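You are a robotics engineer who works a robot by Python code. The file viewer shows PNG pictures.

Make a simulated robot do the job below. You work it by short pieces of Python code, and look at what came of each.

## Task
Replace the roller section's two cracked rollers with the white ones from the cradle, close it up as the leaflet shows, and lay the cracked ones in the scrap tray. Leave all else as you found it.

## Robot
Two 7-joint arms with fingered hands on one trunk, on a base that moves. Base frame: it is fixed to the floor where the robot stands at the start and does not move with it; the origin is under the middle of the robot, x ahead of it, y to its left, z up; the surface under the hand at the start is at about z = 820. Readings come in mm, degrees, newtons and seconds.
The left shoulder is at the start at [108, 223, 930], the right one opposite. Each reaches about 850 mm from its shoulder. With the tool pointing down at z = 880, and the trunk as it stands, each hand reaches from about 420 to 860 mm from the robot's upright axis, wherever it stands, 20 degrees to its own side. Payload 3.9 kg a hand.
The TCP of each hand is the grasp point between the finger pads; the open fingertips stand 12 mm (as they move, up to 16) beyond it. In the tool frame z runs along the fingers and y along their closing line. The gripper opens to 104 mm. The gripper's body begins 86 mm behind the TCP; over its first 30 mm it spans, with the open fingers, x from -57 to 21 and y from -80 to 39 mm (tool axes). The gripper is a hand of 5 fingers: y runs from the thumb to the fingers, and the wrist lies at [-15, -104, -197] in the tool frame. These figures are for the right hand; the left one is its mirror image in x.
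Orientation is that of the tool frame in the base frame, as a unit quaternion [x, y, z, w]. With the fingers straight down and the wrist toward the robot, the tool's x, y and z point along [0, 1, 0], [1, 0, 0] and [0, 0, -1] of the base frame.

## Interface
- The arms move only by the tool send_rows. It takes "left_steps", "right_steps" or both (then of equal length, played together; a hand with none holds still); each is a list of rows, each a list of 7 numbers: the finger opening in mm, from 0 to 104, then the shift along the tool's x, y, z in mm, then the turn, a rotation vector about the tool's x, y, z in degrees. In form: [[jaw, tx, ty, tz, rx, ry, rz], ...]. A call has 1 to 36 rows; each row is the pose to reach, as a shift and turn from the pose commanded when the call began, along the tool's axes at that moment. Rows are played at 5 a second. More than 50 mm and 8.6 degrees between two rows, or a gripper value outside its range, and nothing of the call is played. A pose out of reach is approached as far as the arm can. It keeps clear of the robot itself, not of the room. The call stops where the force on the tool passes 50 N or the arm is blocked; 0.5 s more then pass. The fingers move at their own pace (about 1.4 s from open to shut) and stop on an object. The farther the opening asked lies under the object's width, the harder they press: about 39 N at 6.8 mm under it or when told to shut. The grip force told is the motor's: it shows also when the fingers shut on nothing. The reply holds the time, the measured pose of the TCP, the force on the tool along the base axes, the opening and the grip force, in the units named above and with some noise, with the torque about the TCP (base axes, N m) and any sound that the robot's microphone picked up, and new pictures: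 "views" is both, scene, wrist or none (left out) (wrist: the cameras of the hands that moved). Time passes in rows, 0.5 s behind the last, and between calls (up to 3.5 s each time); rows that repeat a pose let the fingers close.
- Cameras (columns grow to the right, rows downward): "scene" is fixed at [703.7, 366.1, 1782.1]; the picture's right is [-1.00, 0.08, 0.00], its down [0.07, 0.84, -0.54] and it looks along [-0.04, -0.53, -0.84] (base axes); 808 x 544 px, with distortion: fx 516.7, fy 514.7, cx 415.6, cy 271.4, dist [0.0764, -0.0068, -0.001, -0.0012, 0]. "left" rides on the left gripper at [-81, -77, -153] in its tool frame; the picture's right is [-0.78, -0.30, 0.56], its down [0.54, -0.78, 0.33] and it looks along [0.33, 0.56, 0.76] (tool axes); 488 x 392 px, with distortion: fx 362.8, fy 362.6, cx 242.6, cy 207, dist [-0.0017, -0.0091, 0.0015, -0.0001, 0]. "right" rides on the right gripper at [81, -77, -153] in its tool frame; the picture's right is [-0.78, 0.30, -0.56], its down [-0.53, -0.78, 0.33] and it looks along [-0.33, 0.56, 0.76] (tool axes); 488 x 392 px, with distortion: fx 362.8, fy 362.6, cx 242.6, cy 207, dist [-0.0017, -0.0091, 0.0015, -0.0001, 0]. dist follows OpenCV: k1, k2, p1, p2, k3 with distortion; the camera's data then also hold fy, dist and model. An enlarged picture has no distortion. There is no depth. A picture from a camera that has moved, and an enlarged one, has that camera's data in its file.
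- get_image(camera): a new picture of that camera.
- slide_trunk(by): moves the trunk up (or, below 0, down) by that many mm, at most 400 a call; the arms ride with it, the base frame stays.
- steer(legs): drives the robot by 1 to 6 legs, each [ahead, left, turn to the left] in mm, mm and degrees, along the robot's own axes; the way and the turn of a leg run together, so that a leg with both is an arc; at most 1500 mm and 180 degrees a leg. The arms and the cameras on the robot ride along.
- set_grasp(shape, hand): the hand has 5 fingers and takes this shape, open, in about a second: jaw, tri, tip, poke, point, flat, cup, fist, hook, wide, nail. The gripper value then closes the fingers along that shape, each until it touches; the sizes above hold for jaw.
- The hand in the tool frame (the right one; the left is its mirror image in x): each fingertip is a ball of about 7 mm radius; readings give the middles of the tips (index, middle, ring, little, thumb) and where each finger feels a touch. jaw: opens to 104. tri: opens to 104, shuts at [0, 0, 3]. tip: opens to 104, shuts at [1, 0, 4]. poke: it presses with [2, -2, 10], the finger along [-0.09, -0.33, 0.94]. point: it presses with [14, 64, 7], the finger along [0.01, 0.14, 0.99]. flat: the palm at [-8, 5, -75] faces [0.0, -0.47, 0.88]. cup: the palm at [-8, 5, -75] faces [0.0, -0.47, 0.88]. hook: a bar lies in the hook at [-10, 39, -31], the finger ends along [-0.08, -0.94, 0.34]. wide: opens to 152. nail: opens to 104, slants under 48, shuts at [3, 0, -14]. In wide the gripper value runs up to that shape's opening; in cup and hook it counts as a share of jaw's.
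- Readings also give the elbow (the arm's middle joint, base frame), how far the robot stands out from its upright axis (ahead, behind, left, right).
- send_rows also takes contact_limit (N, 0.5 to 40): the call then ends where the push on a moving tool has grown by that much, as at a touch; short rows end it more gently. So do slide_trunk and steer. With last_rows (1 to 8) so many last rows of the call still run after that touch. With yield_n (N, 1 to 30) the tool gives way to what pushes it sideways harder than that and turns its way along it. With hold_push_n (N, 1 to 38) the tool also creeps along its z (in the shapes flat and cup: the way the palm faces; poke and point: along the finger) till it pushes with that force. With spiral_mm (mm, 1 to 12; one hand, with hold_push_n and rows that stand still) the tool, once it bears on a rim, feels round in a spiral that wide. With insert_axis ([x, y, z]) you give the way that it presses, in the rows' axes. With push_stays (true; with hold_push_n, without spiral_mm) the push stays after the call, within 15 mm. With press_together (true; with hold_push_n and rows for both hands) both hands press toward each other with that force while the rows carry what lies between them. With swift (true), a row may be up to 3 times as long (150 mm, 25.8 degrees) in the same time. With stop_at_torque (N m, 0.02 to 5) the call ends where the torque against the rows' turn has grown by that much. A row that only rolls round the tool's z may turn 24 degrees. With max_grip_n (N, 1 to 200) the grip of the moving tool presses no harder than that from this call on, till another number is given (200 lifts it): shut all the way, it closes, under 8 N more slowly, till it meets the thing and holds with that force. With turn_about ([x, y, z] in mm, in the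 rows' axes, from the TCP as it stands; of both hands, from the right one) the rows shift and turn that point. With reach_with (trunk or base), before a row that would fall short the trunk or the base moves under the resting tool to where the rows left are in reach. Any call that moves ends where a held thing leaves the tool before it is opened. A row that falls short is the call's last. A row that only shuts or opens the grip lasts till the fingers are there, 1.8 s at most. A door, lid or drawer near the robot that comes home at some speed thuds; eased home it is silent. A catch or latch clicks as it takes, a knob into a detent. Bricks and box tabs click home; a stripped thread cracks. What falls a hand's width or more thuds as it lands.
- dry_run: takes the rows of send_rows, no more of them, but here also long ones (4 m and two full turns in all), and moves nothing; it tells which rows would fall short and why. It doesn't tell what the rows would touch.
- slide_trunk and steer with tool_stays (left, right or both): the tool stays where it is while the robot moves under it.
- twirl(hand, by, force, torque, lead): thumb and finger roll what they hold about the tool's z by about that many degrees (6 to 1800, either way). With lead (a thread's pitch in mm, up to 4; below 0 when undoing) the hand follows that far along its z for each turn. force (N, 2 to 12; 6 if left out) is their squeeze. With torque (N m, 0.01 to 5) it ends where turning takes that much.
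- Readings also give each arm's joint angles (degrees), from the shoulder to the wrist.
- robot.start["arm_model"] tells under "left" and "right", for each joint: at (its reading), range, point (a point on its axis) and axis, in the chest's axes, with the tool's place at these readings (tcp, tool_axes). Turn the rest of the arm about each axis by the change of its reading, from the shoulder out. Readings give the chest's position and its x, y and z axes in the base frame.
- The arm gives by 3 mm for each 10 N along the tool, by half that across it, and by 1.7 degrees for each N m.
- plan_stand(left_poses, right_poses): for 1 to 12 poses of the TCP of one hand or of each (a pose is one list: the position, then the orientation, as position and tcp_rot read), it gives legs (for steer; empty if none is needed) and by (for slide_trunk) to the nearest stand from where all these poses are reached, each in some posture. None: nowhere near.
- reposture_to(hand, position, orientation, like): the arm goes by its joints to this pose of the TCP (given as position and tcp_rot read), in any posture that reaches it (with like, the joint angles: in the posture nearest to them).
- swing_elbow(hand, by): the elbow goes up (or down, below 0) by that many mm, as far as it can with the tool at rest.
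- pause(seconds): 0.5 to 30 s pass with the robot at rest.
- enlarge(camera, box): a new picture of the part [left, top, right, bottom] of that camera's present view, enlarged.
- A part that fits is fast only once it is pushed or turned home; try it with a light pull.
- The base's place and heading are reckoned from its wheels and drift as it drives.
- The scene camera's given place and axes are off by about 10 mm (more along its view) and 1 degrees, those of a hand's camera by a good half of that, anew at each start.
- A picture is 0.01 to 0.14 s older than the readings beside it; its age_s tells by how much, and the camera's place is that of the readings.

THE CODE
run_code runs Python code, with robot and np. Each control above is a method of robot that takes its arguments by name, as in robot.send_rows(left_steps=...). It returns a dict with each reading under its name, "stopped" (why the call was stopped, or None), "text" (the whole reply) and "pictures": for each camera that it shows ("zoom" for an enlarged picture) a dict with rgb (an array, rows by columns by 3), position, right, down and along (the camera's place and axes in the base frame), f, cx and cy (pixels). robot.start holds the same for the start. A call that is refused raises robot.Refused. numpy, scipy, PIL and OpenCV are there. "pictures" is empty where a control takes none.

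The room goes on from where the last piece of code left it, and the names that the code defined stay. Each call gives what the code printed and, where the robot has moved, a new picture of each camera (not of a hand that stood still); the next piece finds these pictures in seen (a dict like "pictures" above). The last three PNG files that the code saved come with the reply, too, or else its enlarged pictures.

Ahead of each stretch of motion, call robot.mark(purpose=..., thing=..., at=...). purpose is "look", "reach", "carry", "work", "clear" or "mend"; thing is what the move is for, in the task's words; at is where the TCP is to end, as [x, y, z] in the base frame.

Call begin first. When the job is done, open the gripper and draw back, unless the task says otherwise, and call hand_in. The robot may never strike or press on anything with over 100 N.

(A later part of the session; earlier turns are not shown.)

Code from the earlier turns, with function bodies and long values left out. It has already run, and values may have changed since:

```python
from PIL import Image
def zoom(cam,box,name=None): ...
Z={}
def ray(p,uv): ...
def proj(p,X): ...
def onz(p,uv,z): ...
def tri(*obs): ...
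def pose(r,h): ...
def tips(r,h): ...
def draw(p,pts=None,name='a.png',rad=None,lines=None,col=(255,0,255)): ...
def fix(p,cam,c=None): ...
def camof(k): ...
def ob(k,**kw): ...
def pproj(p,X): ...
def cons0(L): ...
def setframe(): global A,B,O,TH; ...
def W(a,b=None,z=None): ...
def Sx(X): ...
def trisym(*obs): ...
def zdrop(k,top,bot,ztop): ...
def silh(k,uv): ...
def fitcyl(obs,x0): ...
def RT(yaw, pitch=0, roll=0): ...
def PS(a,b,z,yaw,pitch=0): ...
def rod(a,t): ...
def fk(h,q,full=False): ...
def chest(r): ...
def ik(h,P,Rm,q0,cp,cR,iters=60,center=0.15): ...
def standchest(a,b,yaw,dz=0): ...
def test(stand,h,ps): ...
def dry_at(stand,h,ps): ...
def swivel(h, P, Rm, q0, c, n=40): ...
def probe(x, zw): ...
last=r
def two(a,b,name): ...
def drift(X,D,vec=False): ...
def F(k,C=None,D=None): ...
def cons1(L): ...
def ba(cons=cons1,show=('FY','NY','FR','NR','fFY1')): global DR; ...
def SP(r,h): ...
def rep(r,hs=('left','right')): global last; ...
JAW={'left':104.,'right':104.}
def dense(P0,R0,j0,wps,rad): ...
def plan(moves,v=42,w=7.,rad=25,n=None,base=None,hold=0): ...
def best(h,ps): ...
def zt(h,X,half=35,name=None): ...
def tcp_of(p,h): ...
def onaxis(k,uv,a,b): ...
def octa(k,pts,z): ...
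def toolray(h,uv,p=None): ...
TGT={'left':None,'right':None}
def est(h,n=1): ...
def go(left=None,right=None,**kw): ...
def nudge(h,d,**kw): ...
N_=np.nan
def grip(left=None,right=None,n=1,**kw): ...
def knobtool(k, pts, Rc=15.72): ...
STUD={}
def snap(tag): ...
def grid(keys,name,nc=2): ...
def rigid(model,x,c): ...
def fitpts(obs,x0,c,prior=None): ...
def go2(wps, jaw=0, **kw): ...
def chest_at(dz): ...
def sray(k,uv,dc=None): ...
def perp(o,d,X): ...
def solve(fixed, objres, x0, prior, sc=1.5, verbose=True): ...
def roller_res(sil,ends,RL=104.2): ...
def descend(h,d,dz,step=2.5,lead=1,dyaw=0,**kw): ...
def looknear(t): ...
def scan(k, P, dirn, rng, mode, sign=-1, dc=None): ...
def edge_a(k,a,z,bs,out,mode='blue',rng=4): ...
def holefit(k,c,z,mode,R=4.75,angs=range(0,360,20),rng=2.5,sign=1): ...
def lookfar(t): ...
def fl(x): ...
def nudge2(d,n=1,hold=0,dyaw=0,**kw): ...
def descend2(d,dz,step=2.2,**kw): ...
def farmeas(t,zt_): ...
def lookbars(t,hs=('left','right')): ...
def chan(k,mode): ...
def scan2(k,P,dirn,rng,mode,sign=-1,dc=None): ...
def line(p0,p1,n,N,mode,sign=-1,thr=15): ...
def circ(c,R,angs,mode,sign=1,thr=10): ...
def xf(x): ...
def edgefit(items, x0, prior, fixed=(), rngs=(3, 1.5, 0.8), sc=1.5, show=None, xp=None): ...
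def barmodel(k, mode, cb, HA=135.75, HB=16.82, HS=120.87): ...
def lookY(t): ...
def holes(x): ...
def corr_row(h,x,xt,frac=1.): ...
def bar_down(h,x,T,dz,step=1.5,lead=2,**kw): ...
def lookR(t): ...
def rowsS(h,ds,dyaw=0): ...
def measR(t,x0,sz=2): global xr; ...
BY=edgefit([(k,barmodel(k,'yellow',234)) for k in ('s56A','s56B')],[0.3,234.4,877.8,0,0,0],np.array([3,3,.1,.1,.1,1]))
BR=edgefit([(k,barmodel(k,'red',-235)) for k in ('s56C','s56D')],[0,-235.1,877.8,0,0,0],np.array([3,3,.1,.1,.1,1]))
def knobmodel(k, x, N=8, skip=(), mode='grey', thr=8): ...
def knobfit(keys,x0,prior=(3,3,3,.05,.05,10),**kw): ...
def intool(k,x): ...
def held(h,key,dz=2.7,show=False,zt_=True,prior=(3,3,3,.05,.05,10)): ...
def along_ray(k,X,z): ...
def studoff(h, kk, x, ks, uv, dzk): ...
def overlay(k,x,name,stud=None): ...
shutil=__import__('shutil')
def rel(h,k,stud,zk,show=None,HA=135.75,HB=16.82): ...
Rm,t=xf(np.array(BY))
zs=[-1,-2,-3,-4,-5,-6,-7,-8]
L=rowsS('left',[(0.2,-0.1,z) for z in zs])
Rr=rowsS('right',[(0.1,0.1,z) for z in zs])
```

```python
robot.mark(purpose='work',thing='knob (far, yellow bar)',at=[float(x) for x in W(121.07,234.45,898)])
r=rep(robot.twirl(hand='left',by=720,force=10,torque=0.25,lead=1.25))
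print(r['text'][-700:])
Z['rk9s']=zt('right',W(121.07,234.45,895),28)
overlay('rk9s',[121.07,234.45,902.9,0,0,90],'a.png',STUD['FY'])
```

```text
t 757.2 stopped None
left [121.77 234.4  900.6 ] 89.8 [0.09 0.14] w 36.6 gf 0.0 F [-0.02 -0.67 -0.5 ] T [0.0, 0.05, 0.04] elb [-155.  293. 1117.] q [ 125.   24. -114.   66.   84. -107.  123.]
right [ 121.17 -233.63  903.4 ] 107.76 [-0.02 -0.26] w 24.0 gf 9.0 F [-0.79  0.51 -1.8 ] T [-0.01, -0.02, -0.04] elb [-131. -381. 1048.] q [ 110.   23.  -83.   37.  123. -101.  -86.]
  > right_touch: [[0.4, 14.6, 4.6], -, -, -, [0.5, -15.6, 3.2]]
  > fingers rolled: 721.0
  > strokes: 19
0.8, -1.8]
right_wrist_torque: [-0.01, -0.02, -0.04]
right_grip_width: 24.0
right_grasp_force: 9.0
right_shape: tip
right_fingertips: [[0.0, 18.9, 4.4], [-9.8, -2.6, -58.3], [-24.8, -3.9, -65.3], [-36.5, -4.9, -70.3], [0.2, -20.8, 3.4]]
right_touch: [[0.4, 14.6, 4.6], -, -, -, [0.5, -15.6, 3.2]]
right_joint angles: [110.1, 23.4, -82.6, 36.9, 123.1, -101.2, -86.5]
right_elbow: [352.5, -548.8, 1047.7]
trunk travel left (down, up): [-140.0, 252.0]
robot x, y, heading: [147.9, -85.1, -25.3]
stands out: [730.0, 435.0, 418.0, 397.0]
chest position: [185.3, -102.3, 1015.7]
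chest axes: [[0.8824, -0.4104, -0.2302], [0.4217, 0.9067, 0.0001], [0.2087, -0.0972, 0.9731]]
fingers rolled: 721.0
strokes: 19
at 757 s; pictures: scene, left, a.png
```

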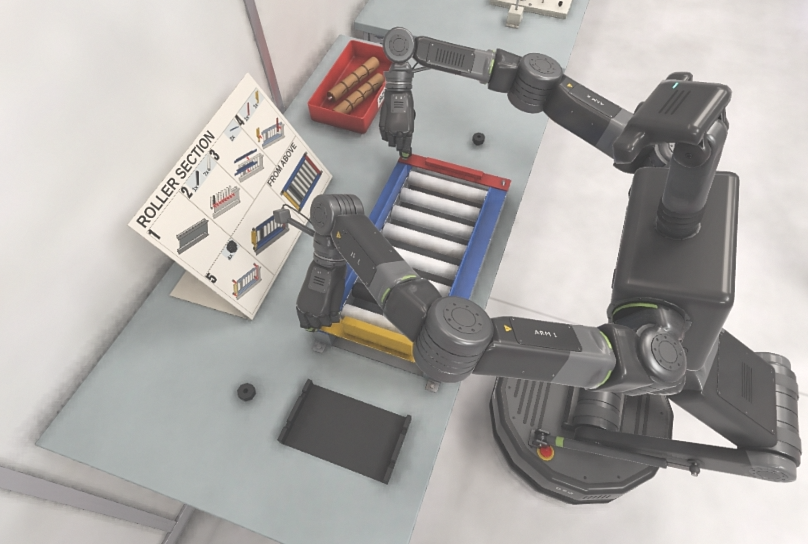

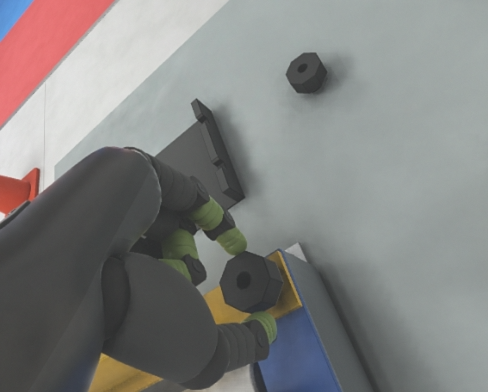

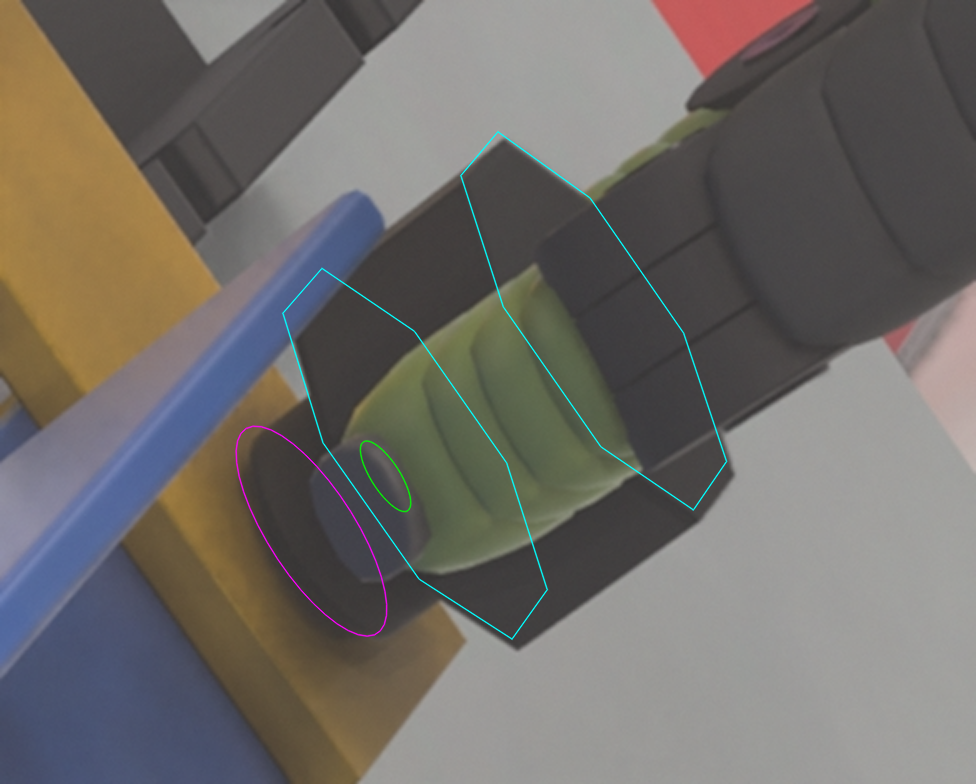

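```python
r=rep(robot.twirl(hand='left',by=900,force=10,torque=0.5,lead=1.25))
Z['rk10s']=zt('right',W(121.07,234.45,895),28)
overlay('rk10s',[121.07,234.45,900.3,0,0,90],'a.png',STUD['FY'])
```

```text
t 824.5 stopped the grip shut on nothing
left [111.39 207.85 905.8 ] -63.64 [-0.11 -0.31] w 0.1 gf 9.9 F [-0.14 -0.18  0.3 ] T [-0.04, 0.01, 0.03] elb [-201.  401. 1028.] q [106.  47. -76.  70. 110. -77. -40.]
right [ 120.44 -233.98  905.7 ] 107.87 [0.36 0.02] w 23.3 gf 9.4 F [-0.61 -1.06 -1.5 ] T [0.0, 0.0, -0.01] elb [-130. -381. 1046.] q [ 110.   24.  -82.   37.  123. -101.  -87.]
  > left_mean force: [0.03, -0.04, 0.05]
  > right_mean force: [-0.91, -0.06, -1.27]
  > right_touch: [[-0.3, 14.1, 4.1], -, -, -, [-0.1, -15.5, 2.1]]
  > fingers rolled: 655.0
  > strokes: 19
  > stopped: the grip shut on nothing
at 825 s; pictures: scene, left, a.png
```

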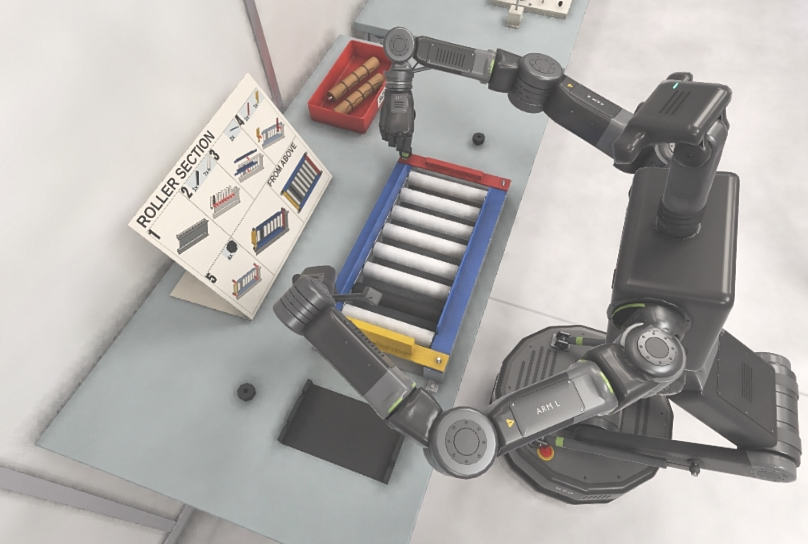

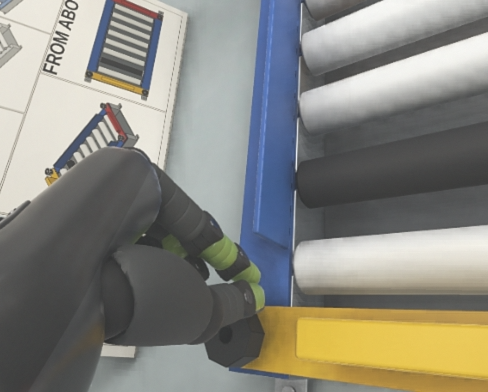

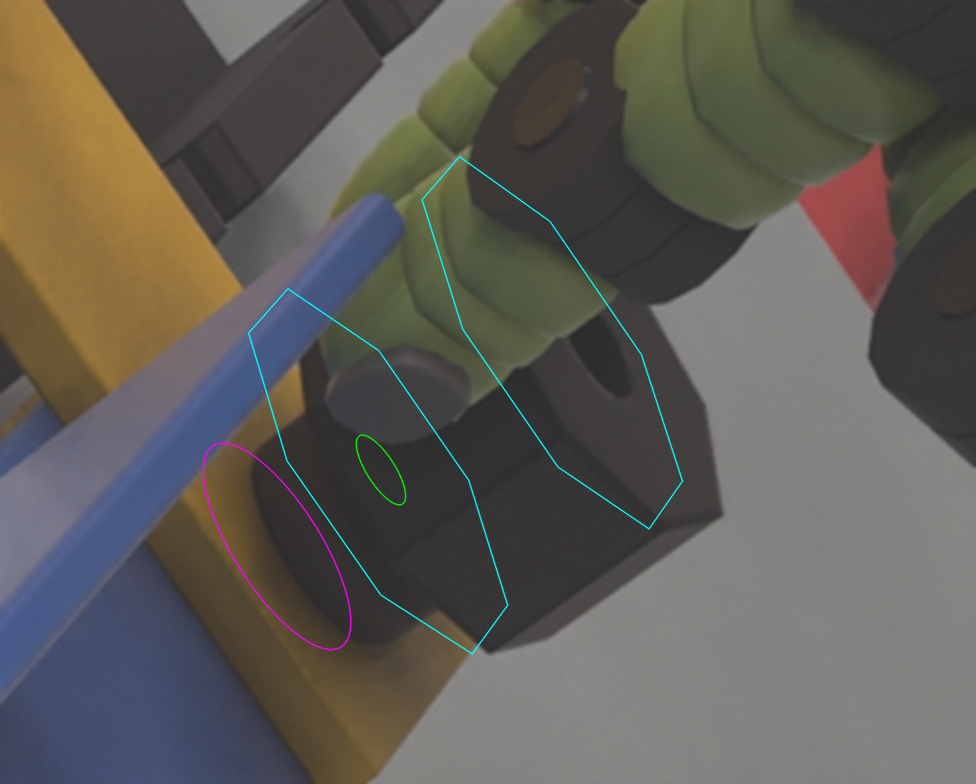

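```python
print(r['text'][-600:])
Z['lk11']=zt('left',W(121.07,234.45,890),40)
Z['sk11']=zoom('scene',[280,130,540,410],'b.png')
Z['rk11']=zt('right',W(121.41,-235.01,886.4),36)
two('lk11','rk11','a.png')
Z['sk11r']=zt('scene',W(121.41,-235.01,895),40)
overlay('sk11r',[121.41,-235.01,905.4,0,0,108],'c.png',STUD['FR'])
```

```text
0, 17.8, 3.0], [-10.0, -3.1, -58.8], [-24.8, -3.9, -65.3], [-36.5, -4.9, -70.3], [0.2, -20.8, 3.4]]
right_touch: [[-0.3, 14.1, 4.1], -, -, -, [-0.1, -15.5, 2.1]]
right_joint angles: [110.0, 23.6, -82.4, 37.3, 123.1, -100.9, -86.6]
right_elbow: [352.4, -549.4, 1045.8]
trunk travel left (down, up): [-138.0, 254.0]
robot x, y, heading: [147.9, -85.1, -25.3]
stands out: [729.0, 435.0, 519.0, 398.0]
chest position: [185.4, -101.8, 1015.7]
chest axes: [[0.8824, -0.4106, -0.2299], [0.4218, 0.9067, -0.0004], [0.2086, -0.0967, 0.9732]]
fingers rolled: 655.0
strokes: 19
stopped: the grip shut on nothing
at 828 s; pictures: b.png, a.png, c.png
```

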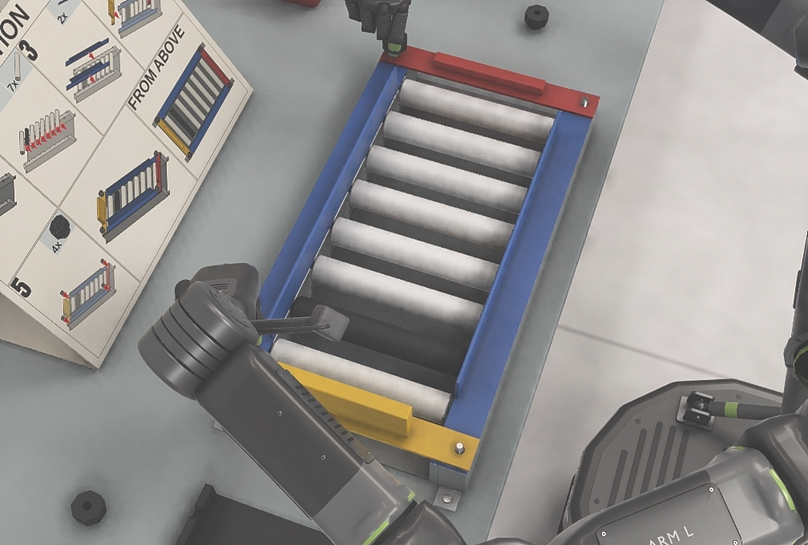

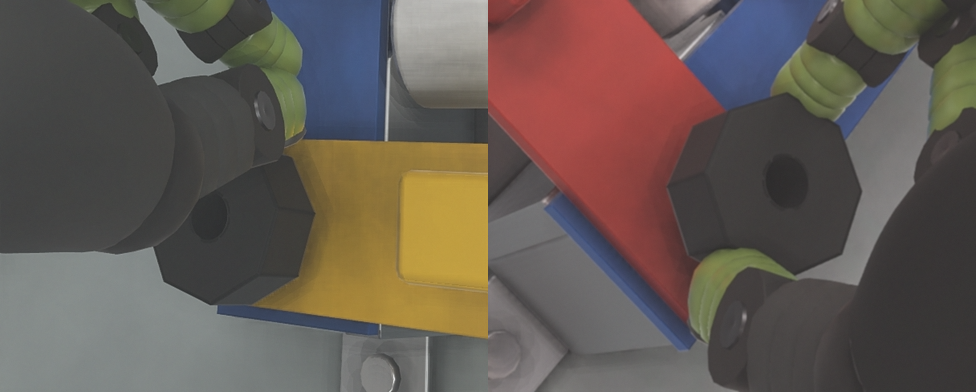

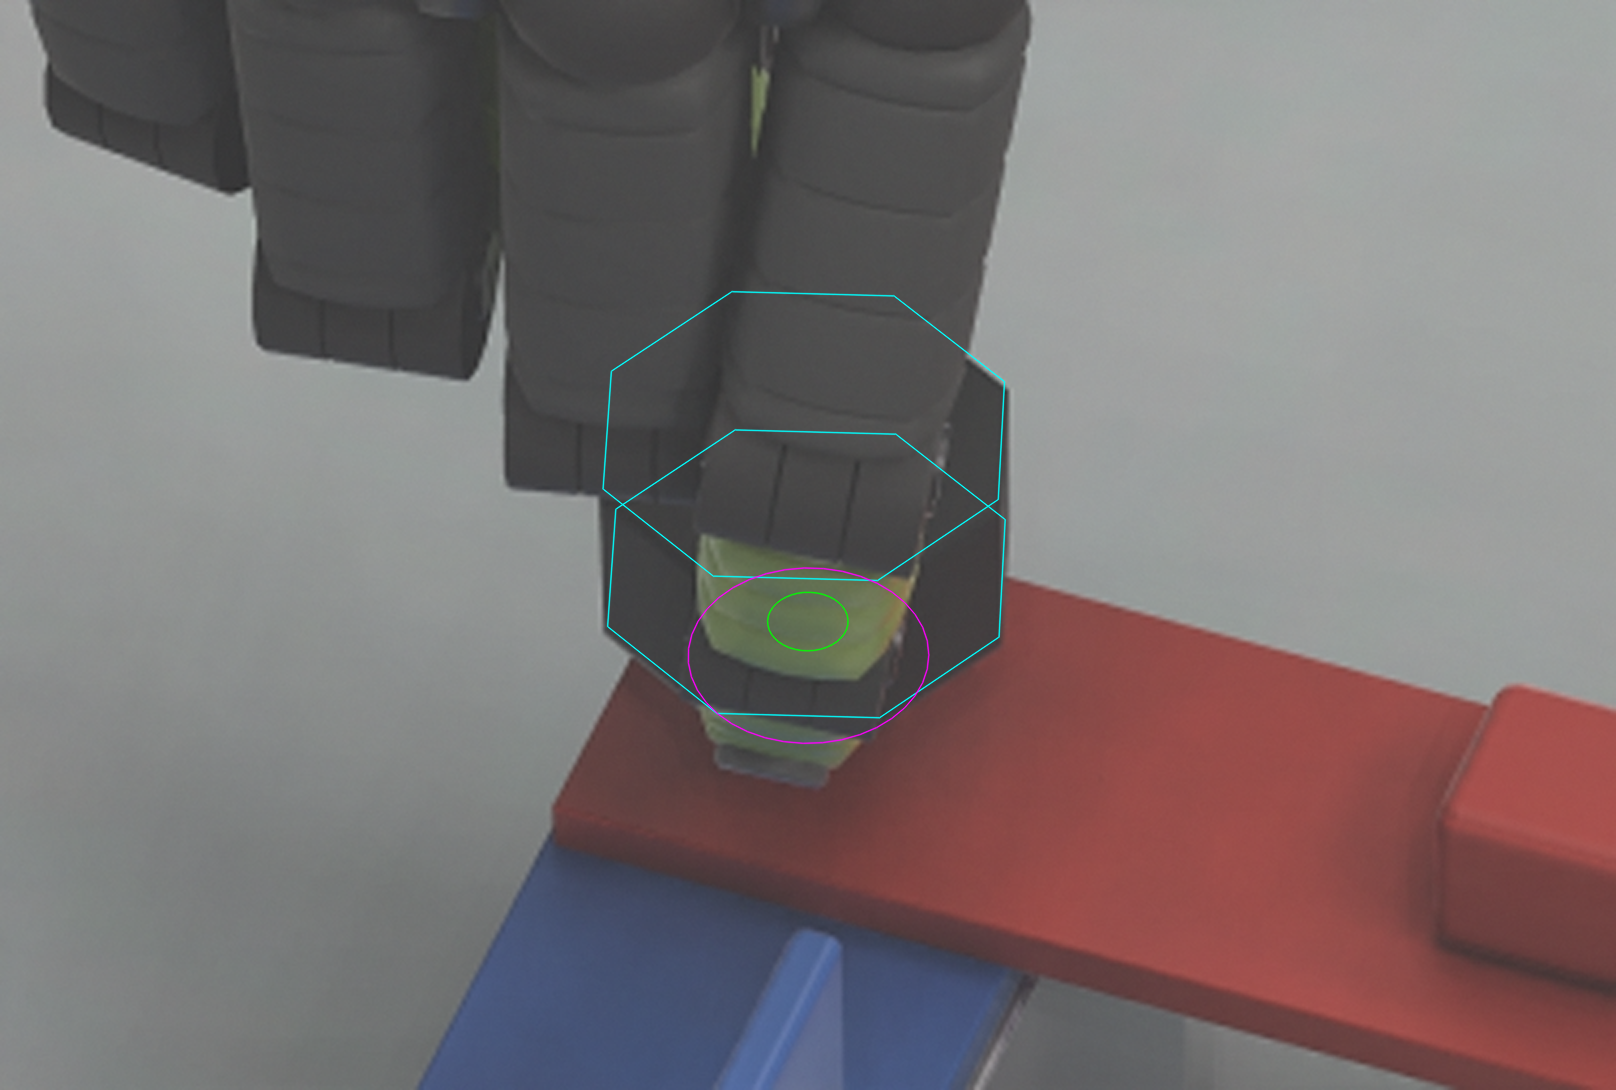

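```python
k='lk11'
pts=[(315-0,214),(302,276),(251,304),(213,304),(165,281),(155,247)]
# top-face corners
for uv in ((213,304),(165,281),(261,276),(277,213),(262,165)): print(Sx(onz(F(k),uv,900.3)))
def seated(h,k,stud,ang,skip=(),show=None,HA=135.75,HB=16.82,z0=900.3):
    Bp=np.array(BY if stud[1]=='Y' else BR,float);mode='yellow' if stud[1]=='Y' else 'red'
    Rm,t=xf(Bp);St=np.array([*STUD[stud][:2],877.8]);s0=Rm.T@(St-t);o=Sx(F(k)['position']);ol=Rm.T@(o-t);sa=np.sign(s0[0]);S=[]
    for sb in (1,-1): S+=line((sa*70,sb*HB,-4 if ol[1]*sb>HB else 0),(sa*(HA+2),sb*HB,-4 if ol[1]*sb>HB else 0),(0,sb,0),50,mode)
    z=-4 if ol[0]*sa>HA else 0;S+=line((sa*HA,-HB,z),(sa*HA,HB,z),(sa,0,0),24,mode)
    S=[(P-s0,)+tuple(r) for P,*r in S];x0=np.array([*St[:2],z0,0,0,ang])
    xk=edgefit([(k,knobmodel(k,x0,skip=skip,thr=5))],x0,np.array([3,3,3,.05,.05,20.]),sc=.01,rngs=(3,1.5,1.2,.8),show=[k] if show else None)
    if show: shutil.copy('fit.png',show)
    keep=[s for s in S if all(np.hypot(*((o+(Rm@s[0]+St-o)*(z-o[2])/((Rm@s[0]+St)[2]-o[2]))[:2]-xk[:2]))>16.5 for z in (xk[2],xk[2]-7,xk[2]-14))]
    xb=edgefit([(k,keep)],np.concatenate([St,Bp[3:]]),np.array([3,3,2,.05,.05,.3]),sc=.01,rngs=(3,1.5,.8),show=[k] if show else None)
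    d=xk[:3]-o;tt=((xb[:2]-o[:2])@d[:2])/(d[:2]@d[:2]);K=o+tt*d
    print('top over plate: on axis',round(K[2]-xb[2],2),'by size',round(xk[2]-xb[2],2),'off axis',K[:2]-xb[:2],'angle',round(xk[5],1))
    return xk,xb
```

```text
[119.4  250.42 900.3 ]
[131.51 247.48 900.3 ]
[109.02 244.61 900.3 ]
[106.47 233.43 900.3 ]
[110.67 224.88 900.3 ]
at 828 s; pictures: none, as the robot has not moved
```

```python
P=np.array([Sx(onz(F(k),uv,900.3)) for uv in ((213,304),(165,281),(261,276),(277,213))])[:,:2]-[121.6,235.3]
ang=np.degrees(np.angle(np.mean(np.exp(8j*np.arctan2(P[:,1],P[:,0])))))/8+22.5;print(ang)
seated('left','lk11','FY',ang,skip=(5,6,7),show='a.png')
```

```text
29.928541427031675
pose [121.49 234.86 901.59  -0.     0.    30.65] sd [0.66 0.53 1.02 0.05 0.05 1.39] cam [-0.   -0.   -0.   -0.01  0.    0.    0.    0.  ] n 43 med 0.033 bad 0
pose [121.07 234.75 880.47  -0.02  -0.02  -0.23] sd [3.   0.41 0.48 0.05 0.05 0.22] cam [ 0.   -0.   -0.   -0.05  0.    0.    0.    0.  ] n 72 med 0.014 bad 1
top over plate: on axis 21.69 by size 21.12 off axis [0.   0.12] angle 30.6
at 828 s; pictures: a.png, fit.png
```

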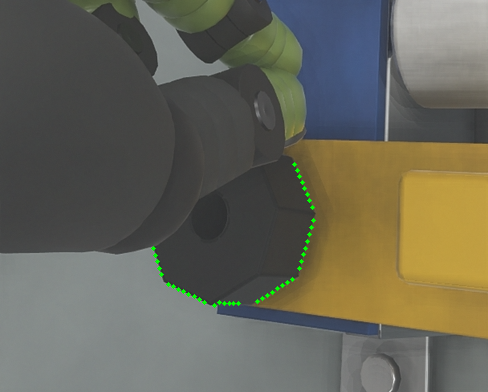

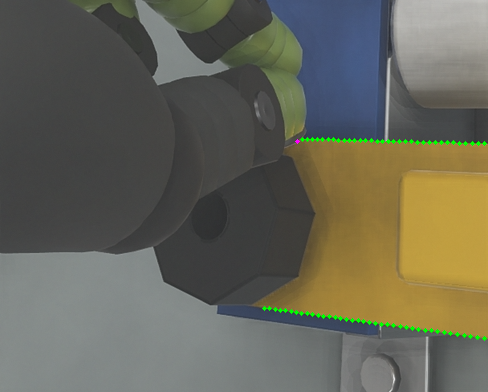

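```python
robot.mark(purpose='mend',thing='knob (far, yellow bar)',at=[float(x) for x in W(121.07,234.45,897.5)])
JAW['left']=0;TGT['left']=None
go(left=[(N_,206,922,None,0),(121.07,234.45,924,-14.4,44),(121.07,234.45,916,-14.4,44),(121.07,234.45,897.8,-14.4,44)],v=12,w=7,rad=6,hold=1,contact_limit=5)
Z['lk12']=zt('left',W(121.07,234.45,893),40)
xk,xb=seated('left','lk12','FY',30.6,show='a.png');print(intool('lk12',xk))
```

```text
t 831.5 stopped None
left [120.89 235.09 898.4 ] -14.48 [-0.19  0.31] w 43.8 gf 0.0 F [-0.07  0.63 -0.3 ] T [0.01, 0.01, 0.0] elb [-232.  431. 1040.] q [112.  54. -86.  89.  81. -67.  22.]
  > right_touch: [[0.1, 12.8, 4.6], -, -, -, [0.2, -16.1, 2.8]]
  > left joints allow a turn about the tool's z of: [90.0, -140.0]
pose [121.31 234.76 901.94   0.     0.    30.61] sd [0.4  0.45 0.5  0.05 0.05 1.  ] cam [-0. -0. -0. -0.  0.  0.  0.  0.] n 79 med 0.071 bad 0
pose [121.72 235.14 878.97  -0.01  -0.02  -0.26] sd [0.55 0.39 0.75 0.05 0.05 0.22] cam [-0.   -0.   -0.   -0.03  0.    0.    0.    0.  ] n 64 med 0.034 bad 1
top over plate: on axis 22.2 by size 22.96 off axis [ 0.05 -0.08] angle 30.6
(array([-0.87,  1.76, -4.24]), array([ 0.14, -0.36]), array([119.8 , 236.05, 897.71]))
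at 832 s; pictures: scene, left, a.png, fit.png
```

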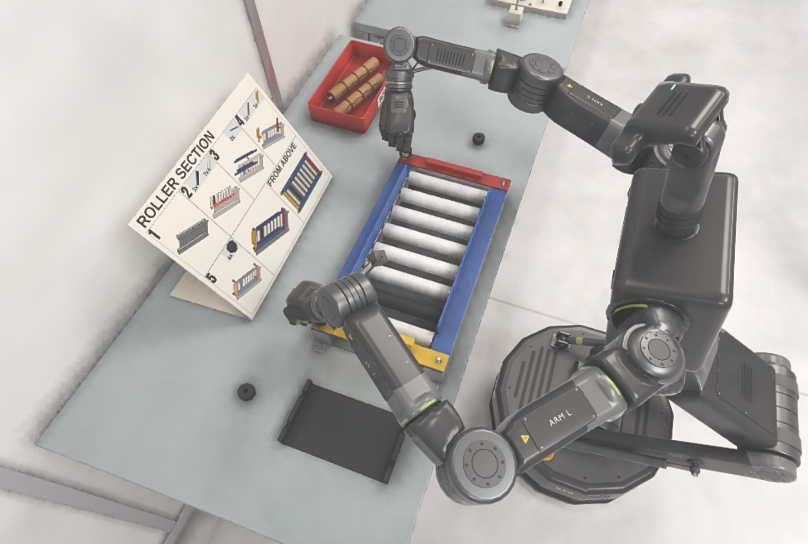

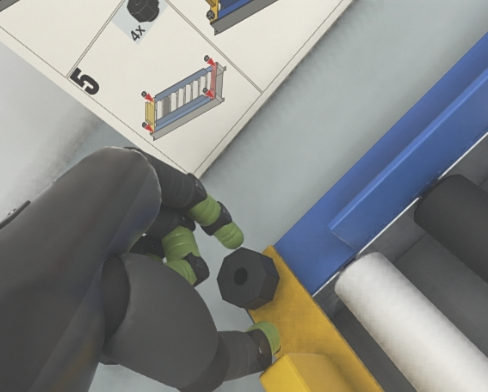

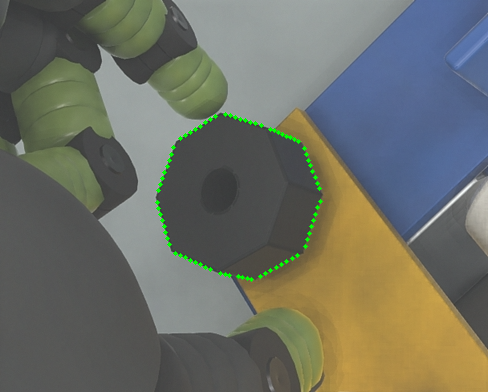

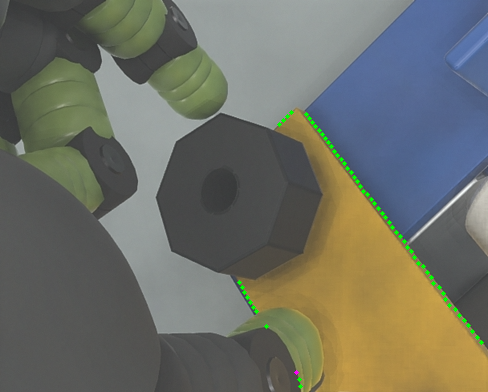

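```python
robot.mark(purpose='work',thing='knob (far, yellow bar)',at=[float(x) for x in W(121.07,234.45,897.5)])
rep(robot.send_rows(left_steps=[[38,-0.7,2.0,0,0,0,0],[0,-0.7,2.0,0,0,0,0]],max_grip_n=30),('left',));JAW['left']=0;TGT['left']=None
print(last['left_fingertips'])
rep(robot.send_rows(left_steps=[[0,0,0,0,0,0,2.5*(i+1)] for i in range(14)],stop_at_torque=0.5),('left',))
print(last['left_fingertips'])
Z['lk13']=zt('left',W(121.07,234.45,893),40)
xk,xb=seated('left','lk13','FY',30.6,skip=(3,7),show='a.png');print(intool('lk13',xk))
```

```text
t 833.0 stopped None
left [123.69 234.09 896.8 ] -14.48 [-0.1   0.23] w 25.2 gf 30.5 F [ 0.35 -0.28 -0.8 ] T [-0.04, 0.01, 0.02] elb [-228.  431. 1034.] q [112.  54. -86.  88.  81. -67.  22.]
  > left_touch: [[0.0, 14.7, 4.3], -, -, -, [-0.1, -14.6, 2.1]]
  > right_touch: [[0.5, 14.4, 3.7], -, -, -, [0.0, -16.1, 3.4]]
  > left joints allow a turn about the tool's z of: [90.0, -140.0]
[[0.0, 18.6, 4.4], [7.8, -3.2, -49.3], [24.5, -6.7, -57.8], [35.9, -8.4, -63.9], [0.4, -19.1, 2.3]]
t 837.6 stopped stopped in row 12 (left hand): the torque grew by the amount asked; the commanded pose is now the measured one
left [123.79 236.46 897.1 ] -39.97 [0.18 0.14] w 21.8 gf 30.0 F [-1.31 -0.51  0.2 ] T [0.01, -0.05, 0.52] elb [-223.  424. 1026.] q [107.  52. -80.  78.  98. -67. -15.]
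  > left_touch: [[-1.7, 16.2, 3.9], -, -, -, [-2.4, -13.5, 1.3]]
  > right_touch: [[0.3, 13.6, 3.5], -, -, -, [0.5, -16.0, 2.9]]
  > left joints allow a turn about the tool's z of: [60.0, -170.0]
  > stopped in row 12 (left hand): the torque grew by the amount asked; the commanded pose is now the measured one
[[0.1, 18.8, 4.7], [7.5, -3.6, -59.1], [24.9, -3.5, -66.0], [37.0, -6.6, -70.0], [-5.1, -18.3, 1.8]]
pose [121.1  234.32 900.85  -0.     0.    19.94] sd [0.47 0.48 0.63 0.05 0.05 1.25] cam [-0.  0. -0.  0.  0.  0.  0.  0.] n 56 med 0.039 bad 3
pose [121.07 234.42 879.43  -0.01  -0.02  -0.33] sd [3.   0.38 0.56 0.05 0.05 0.22] cam [ 0.    0.   -0.    0.03  0.    0.    0.    0.  ] n 69 med 0.013 bad 1
top over plate: on axis 21.45 by size 21.43 off axis [ 0.01 -0.1 ] angle 19.9
(array([-1.88, -0.18, -4.79]), array([ 0.17, -0.06]), array([122.46, 235.66, 896.07]))
at 838 s; pictures: scene, left, a.png, fit.png
```

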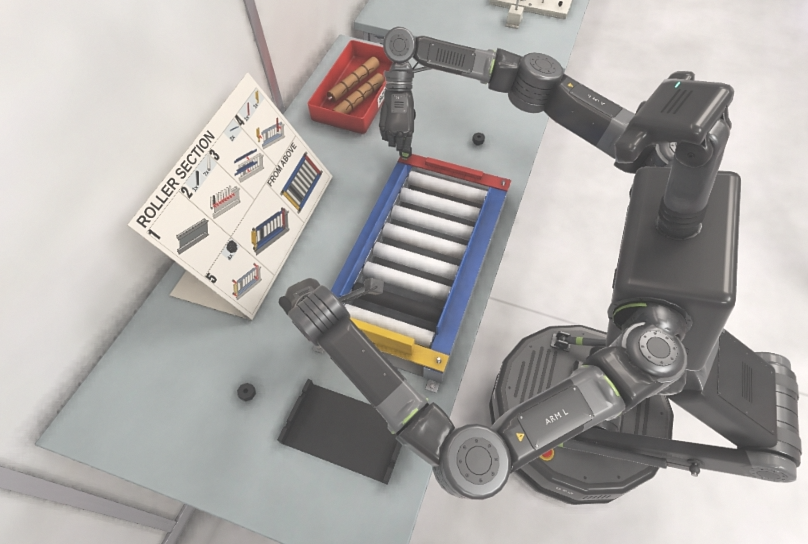

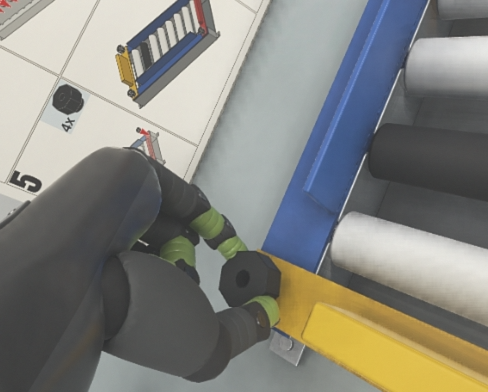

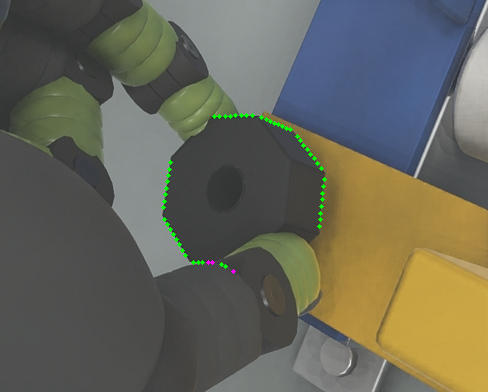

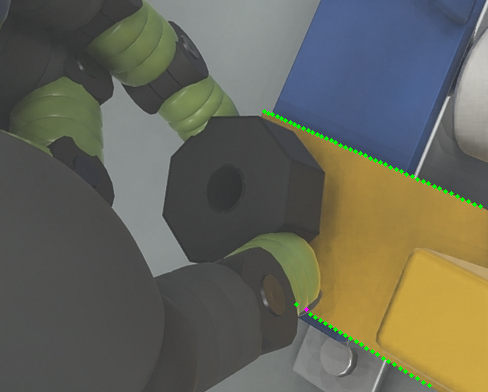

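```python
robot.mark(purpose='reach',thing='knob (second, left)',at=[float(x) for x in W(203,399,875)])
grip(left=42)
go(left=[(N_,N_,925,None,44),(140,270,930,-30,44),(203,399,915,-2,50),(203,399,875,-2,50)],v=32,w=7,rad=25)
robot.mark(purpose='work',thing='knob (far, red bar)',at=[float(x) for x in W(121.41,-235.01,898)])
r=rep(robot.twirl(hand='right',by=1150,force=10,torque=0.15,lead=1.25))
Z['sk14']=zt('scene',W(121.41,-235.01,895),40)
overlay('sk14',[121.41,-235.01,900.3,0,0,108],'c.png',STUD['FR'])
Z['rk14']=zt('right',W(121.41,-235.01,893),40);Z['lk14']=zt('left',W(203,399,838),32);two('lk14','rk14','a.png')
```

```text
t 839.1 stopped None
left [123.21 234.86 897.4 ] -40.89 [0.25 0.05] w 41.4 gf 0.1 F [-0.14 -0.18 -0.2 ] T [0.03, 0.0, 0.0] elb [-226.  423. 1026.] q [106.  52. -79.  78.  99. -68. -16.]
  > left_mean force: [-0.31, 0.12, -0.58]
  > right_mean force: [-0.39, -0.06, -0.11]
  > right_touch: [[0.2, 14.3, 4.3], -, -, -, [-0.3, -15.7, 2.9]]
  > left joints allow a turn about the tool's z of: [60.0, -170.0]
t 842.4 stopped None
left [204.91 399.87 877.7 ] -2.12 [-0.    0.41] w 48.1 gf 0.1 F [0.15 0.62 0.2 ] T [-0.07, 0.0, 0.06] elb [-199.  400. 1029.] q [108.  47. -83.  48.  85. -63.  -1.]
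  > right_touch: [[0.5, 13.8, 3.8], -, -, -, [-0.9, -16.4, 3.0]]
  > left joints allow a turn about the tool's z of: [20.0, -80.0]
t 901.6 stopped None
left [203.36 400.58 877.4 ] -2.12 [-0.    0.41] w 48.1 gf 0.1 F [ 0.07 -0.63 -0.3 ] T [0.01, 0.03, 0.01] elb [-199.  400. 1029.] q [108.  47. -82.  48.  86. -63.  -1.]
right [ 120.38 -234.78  900.9 ] 107.87 [ 0.4  -0.09] w 29.4 gf 0.1 F [-0.35  0.5   0.1 ] T [-0.02, 0.0, 0.04] elb [-133. -382. 1046.] q [ 110.   24.  -82.   38.  123. -101.  -86.]
  > fingers rolled: 1149.0
  > strokes: 30
at 902 s; pictures: scene, right, left, c.png, a.png
```

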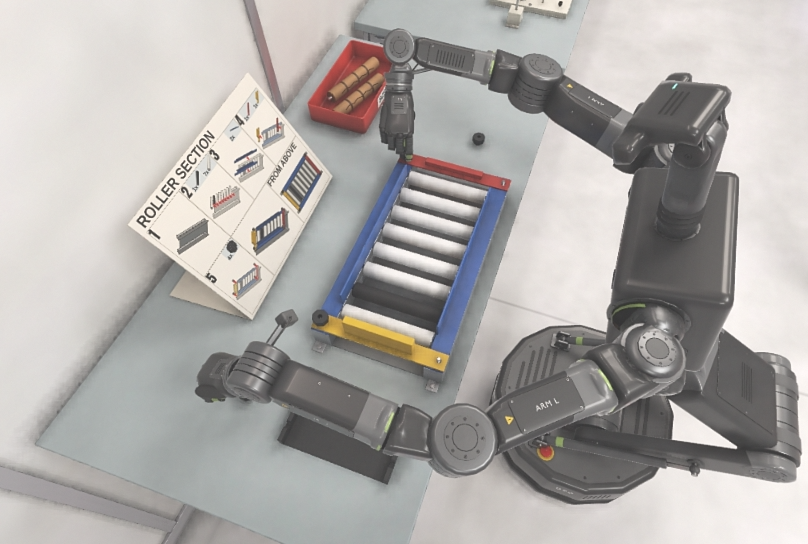

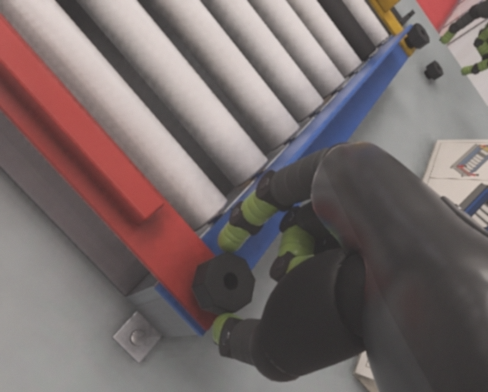

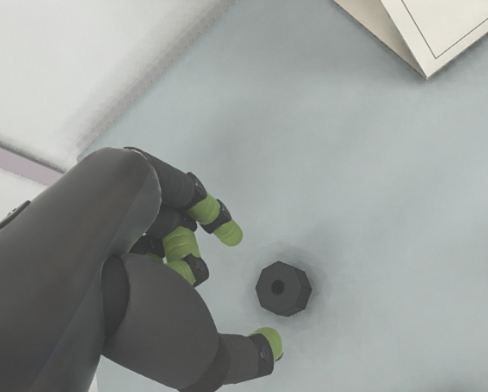

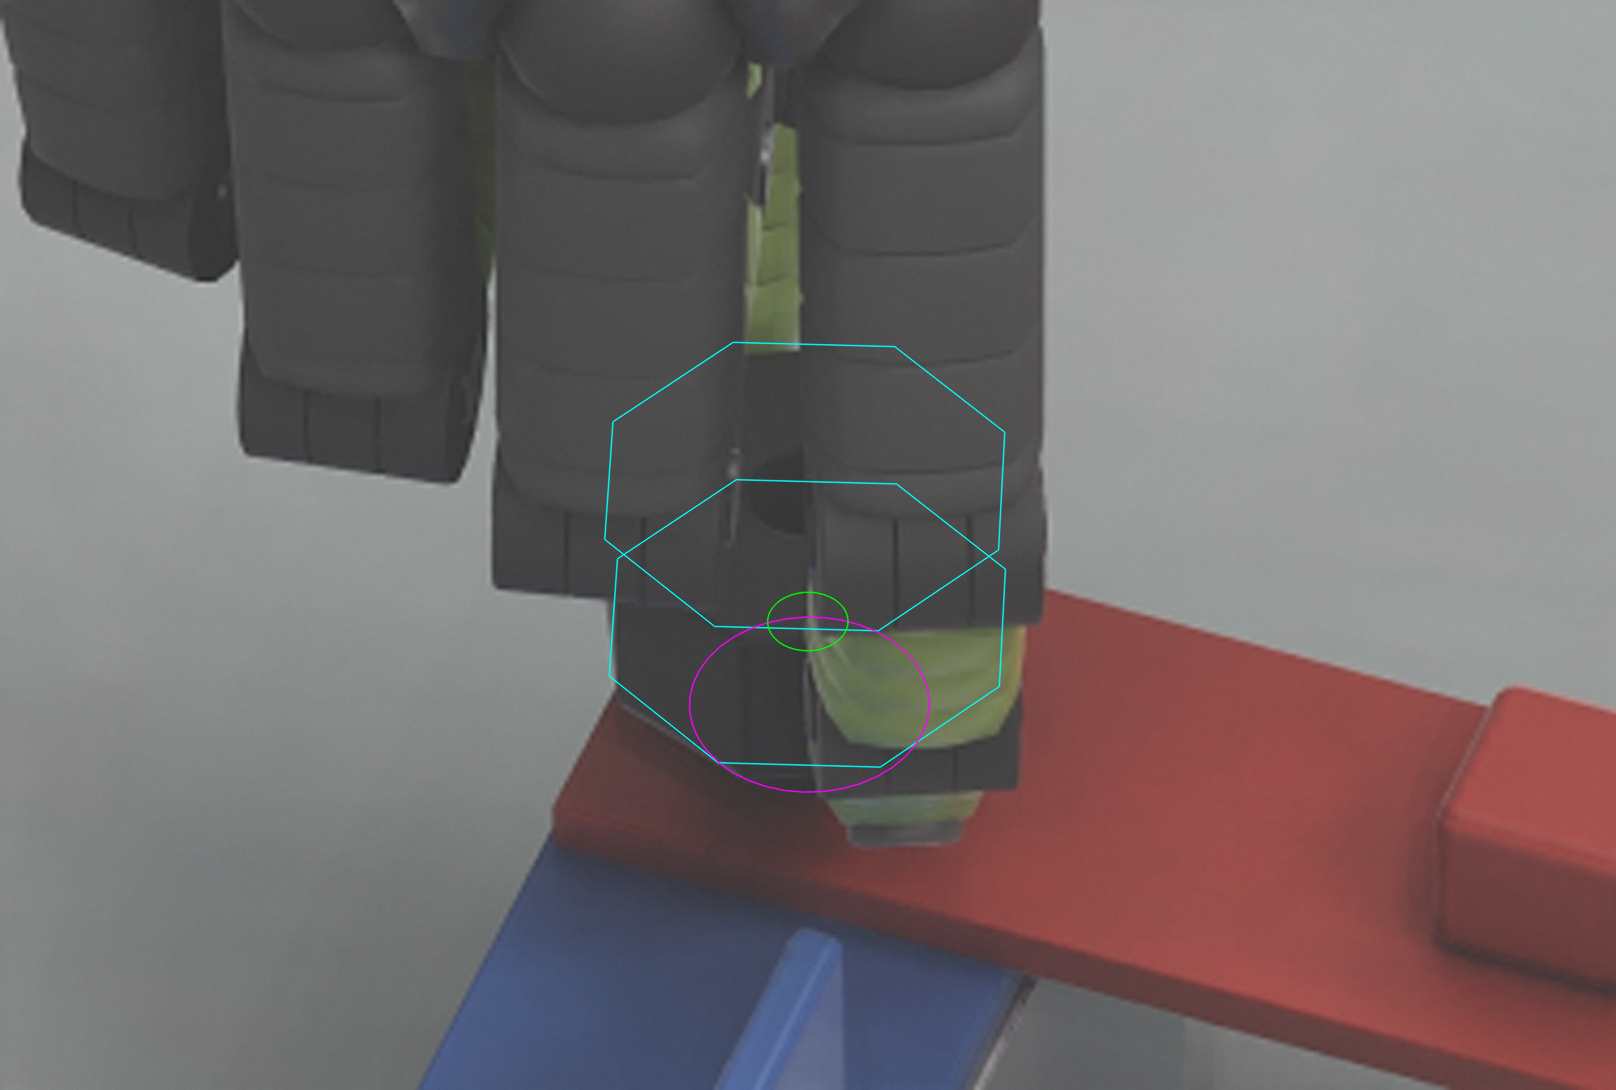

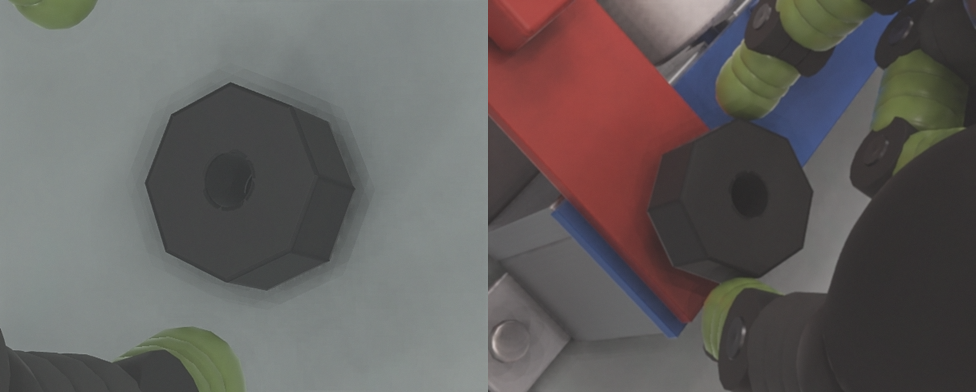

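```python
c,rad_,ca=octa('rk14',[(741-488,119),(789-488,140),(813-488,190),(804-488,247),(761-488,276),(708-488,256),(682-488,201),(696-488,144)],900.3);print(c,rad_,ca)
xk,xb=seated('right','rk14','FR',ca+22.5,show='a.png');print(intool('rk14',xk))
x2=knobfit(['lk14'],[204,401,843,0,0,-2],rngs=(3,1.5,1.2,.8),show=['lk14']);print(along_ray('lk14',x2,842.3),intool('lk14',x2))
```

```text
[ 122.06 -235.82  900.3 ] 15.489051285286575 3.6795562842883083
pose [ 122.33 -234.9   898.89    0.      0.     25.8 ] sd [0.45 0.43 0.6  0.05 0.05 1.21] cam [-0.    0.   -0.    0.   -0.   -0.    0.    0.01] n 69 med 0.065 bad 2
pose [ 121.63 -235.67  878.37   -0.03    0.     -0.33] sd [0.46 0.32 0.54 0.05 0.05 0.22] cam [-0.    0.   -0.   -0.   -0.    0.   -0.    0.14] n 77 med 0.016 bad 0
top over plate: on axis 22.02 by size 20.52 off axis [ 0.18 -0.11] angle 25.8
(array([ 0.33, -3.09,  0.51]), array([-0.38, -0.18]), array([ 121.69, -231.86,  899.4 ]))
pose [204.03 397.48 845.25   0.     0.    -4.2 ] sd [0.42 0.43 0.59 0.05 0.05 0.96] cam [-0.    0.   -0.    0.04  0.    0.    0.    0.  ] n 80 med 0.064 bad 0
[205.25 398.73 842.3 ] (array([-2.79,  0.88, 31.7 ]), array([ 0.44, -0.11]), array([203.31, 400.05, 876.97]))
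at 902 s; pictures: a.png, fit.png
```

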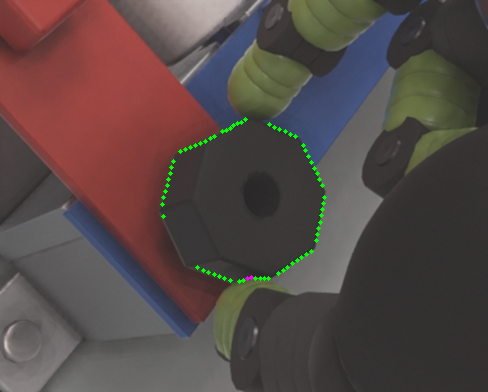

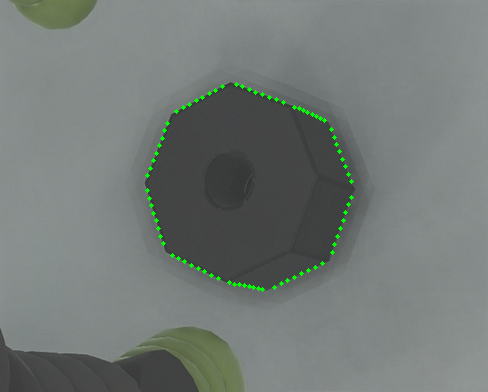

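```python
robot.mark(purpose='work',thing='knob (far, red bar)',at=[float(x) for x in W(121.41,-235.01,897.7)])
rep(robot.send_rows(right_steps=[[38,0,-0.3,1.2,0,0,-3],[39,0,-0.7,2.4,0,0,-7],[39,0,-0.7,2.4,0,0,-7],[0,0,-0.7,2.4,0,0,-7]],max_grip_n=30),('right',));JAW['right']=0;TGT['right']=None
print(last['right_fingertips'])
```

```text
t 904.0 stopped None
right [ 120.41 -235.54  898.  ] 114.52 [ 0.3  -0.11] w 22.5 gf 29.7 F [ 1.52 -1.83  0.9 ] T [0.0, 0.01, -0.08] elb [-123. -358. 1046.] q [ 110.   19.  -82.   30.  122. -106.  -95.]
  > left_mean force: [0.22, -0.05, 0.1]
  > right_mean force: [-0.22, -1.18, 0.11]
  > right_touch: [[1.0, 15.2, 3.7], -, -, -, [-0.9, -14.7, 2.9]]
  > right joints allow a turn about the tool's z of: [240.0, 0.0]
[[1.0, 17.6, 3.0], [-9.3, -3.0, -52.6], [-24.1, -7.0, -60.4], [-36.2, -7.3, -67.2], [0.2, -18.4, 3.3]]
at 904 s; pictures: scene, right
```

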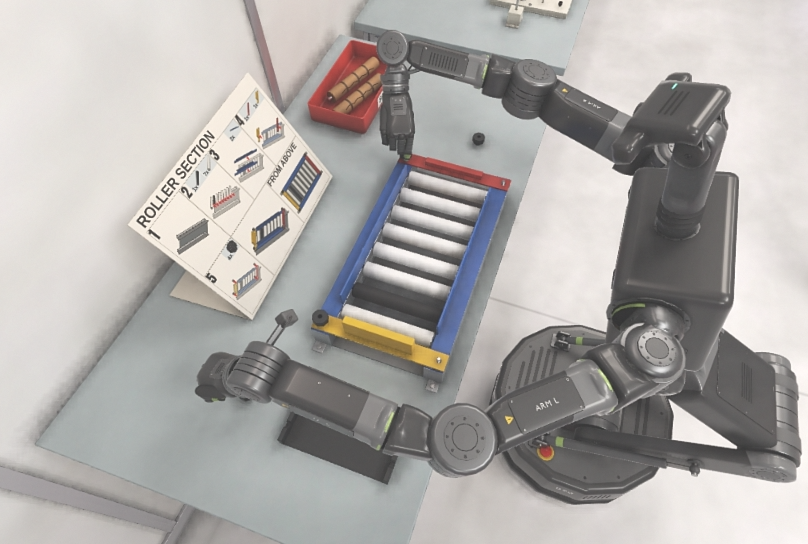

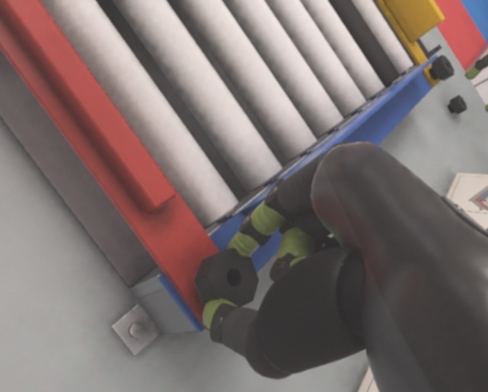

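```python
rep(robot.send_rows(right_steps=[[0,0,0,4*(i+1)*1.25/360,0,0,4*(i+1)] for i in range(36)],stop_at_torque=0.55),('right',))
print(last['right_fingertips'])
Z['rk15']=zt('right',W(121.41,-235.01,893),40);Image.fromarray(Z['rk15']['rgb']).save('a.png')
```

```text
t 909.9 stopped stopped in row 15 (right hand): the torque grew by the amount asked; the commanded pose is now the measured one
right [ 119.95 -234.1   897.7 ] 58.34 [0.46 0.09] w 21.3 gf 30.2 F [-0.13  0.05  1.2 ] T [0.01, 0.01, 0.48] elb [-187. -482. 1045.] q [111.  43. -87.  76. 110. -66. -28.]
  > right_touch: [[0.7, 14.6, 3.8], -, -, -, [-3.2, -15.0, 1.8]]
  > right joints allow a turn about the tool's z of: [180.0, -60.0]
  > stopped in row 15 (right hand): the torque grew by the amount asked; the commanded pose is now the measured one
[[2.7, 17.8, 3.8], [-8.0, -1.4, -58.9], [-24.9, -3.9, -66.1], [-36.2, -6.2, -70.9], [-3.9, -18.7, 2.5]]
at 910 s; pictures: scene, right, a.png
```

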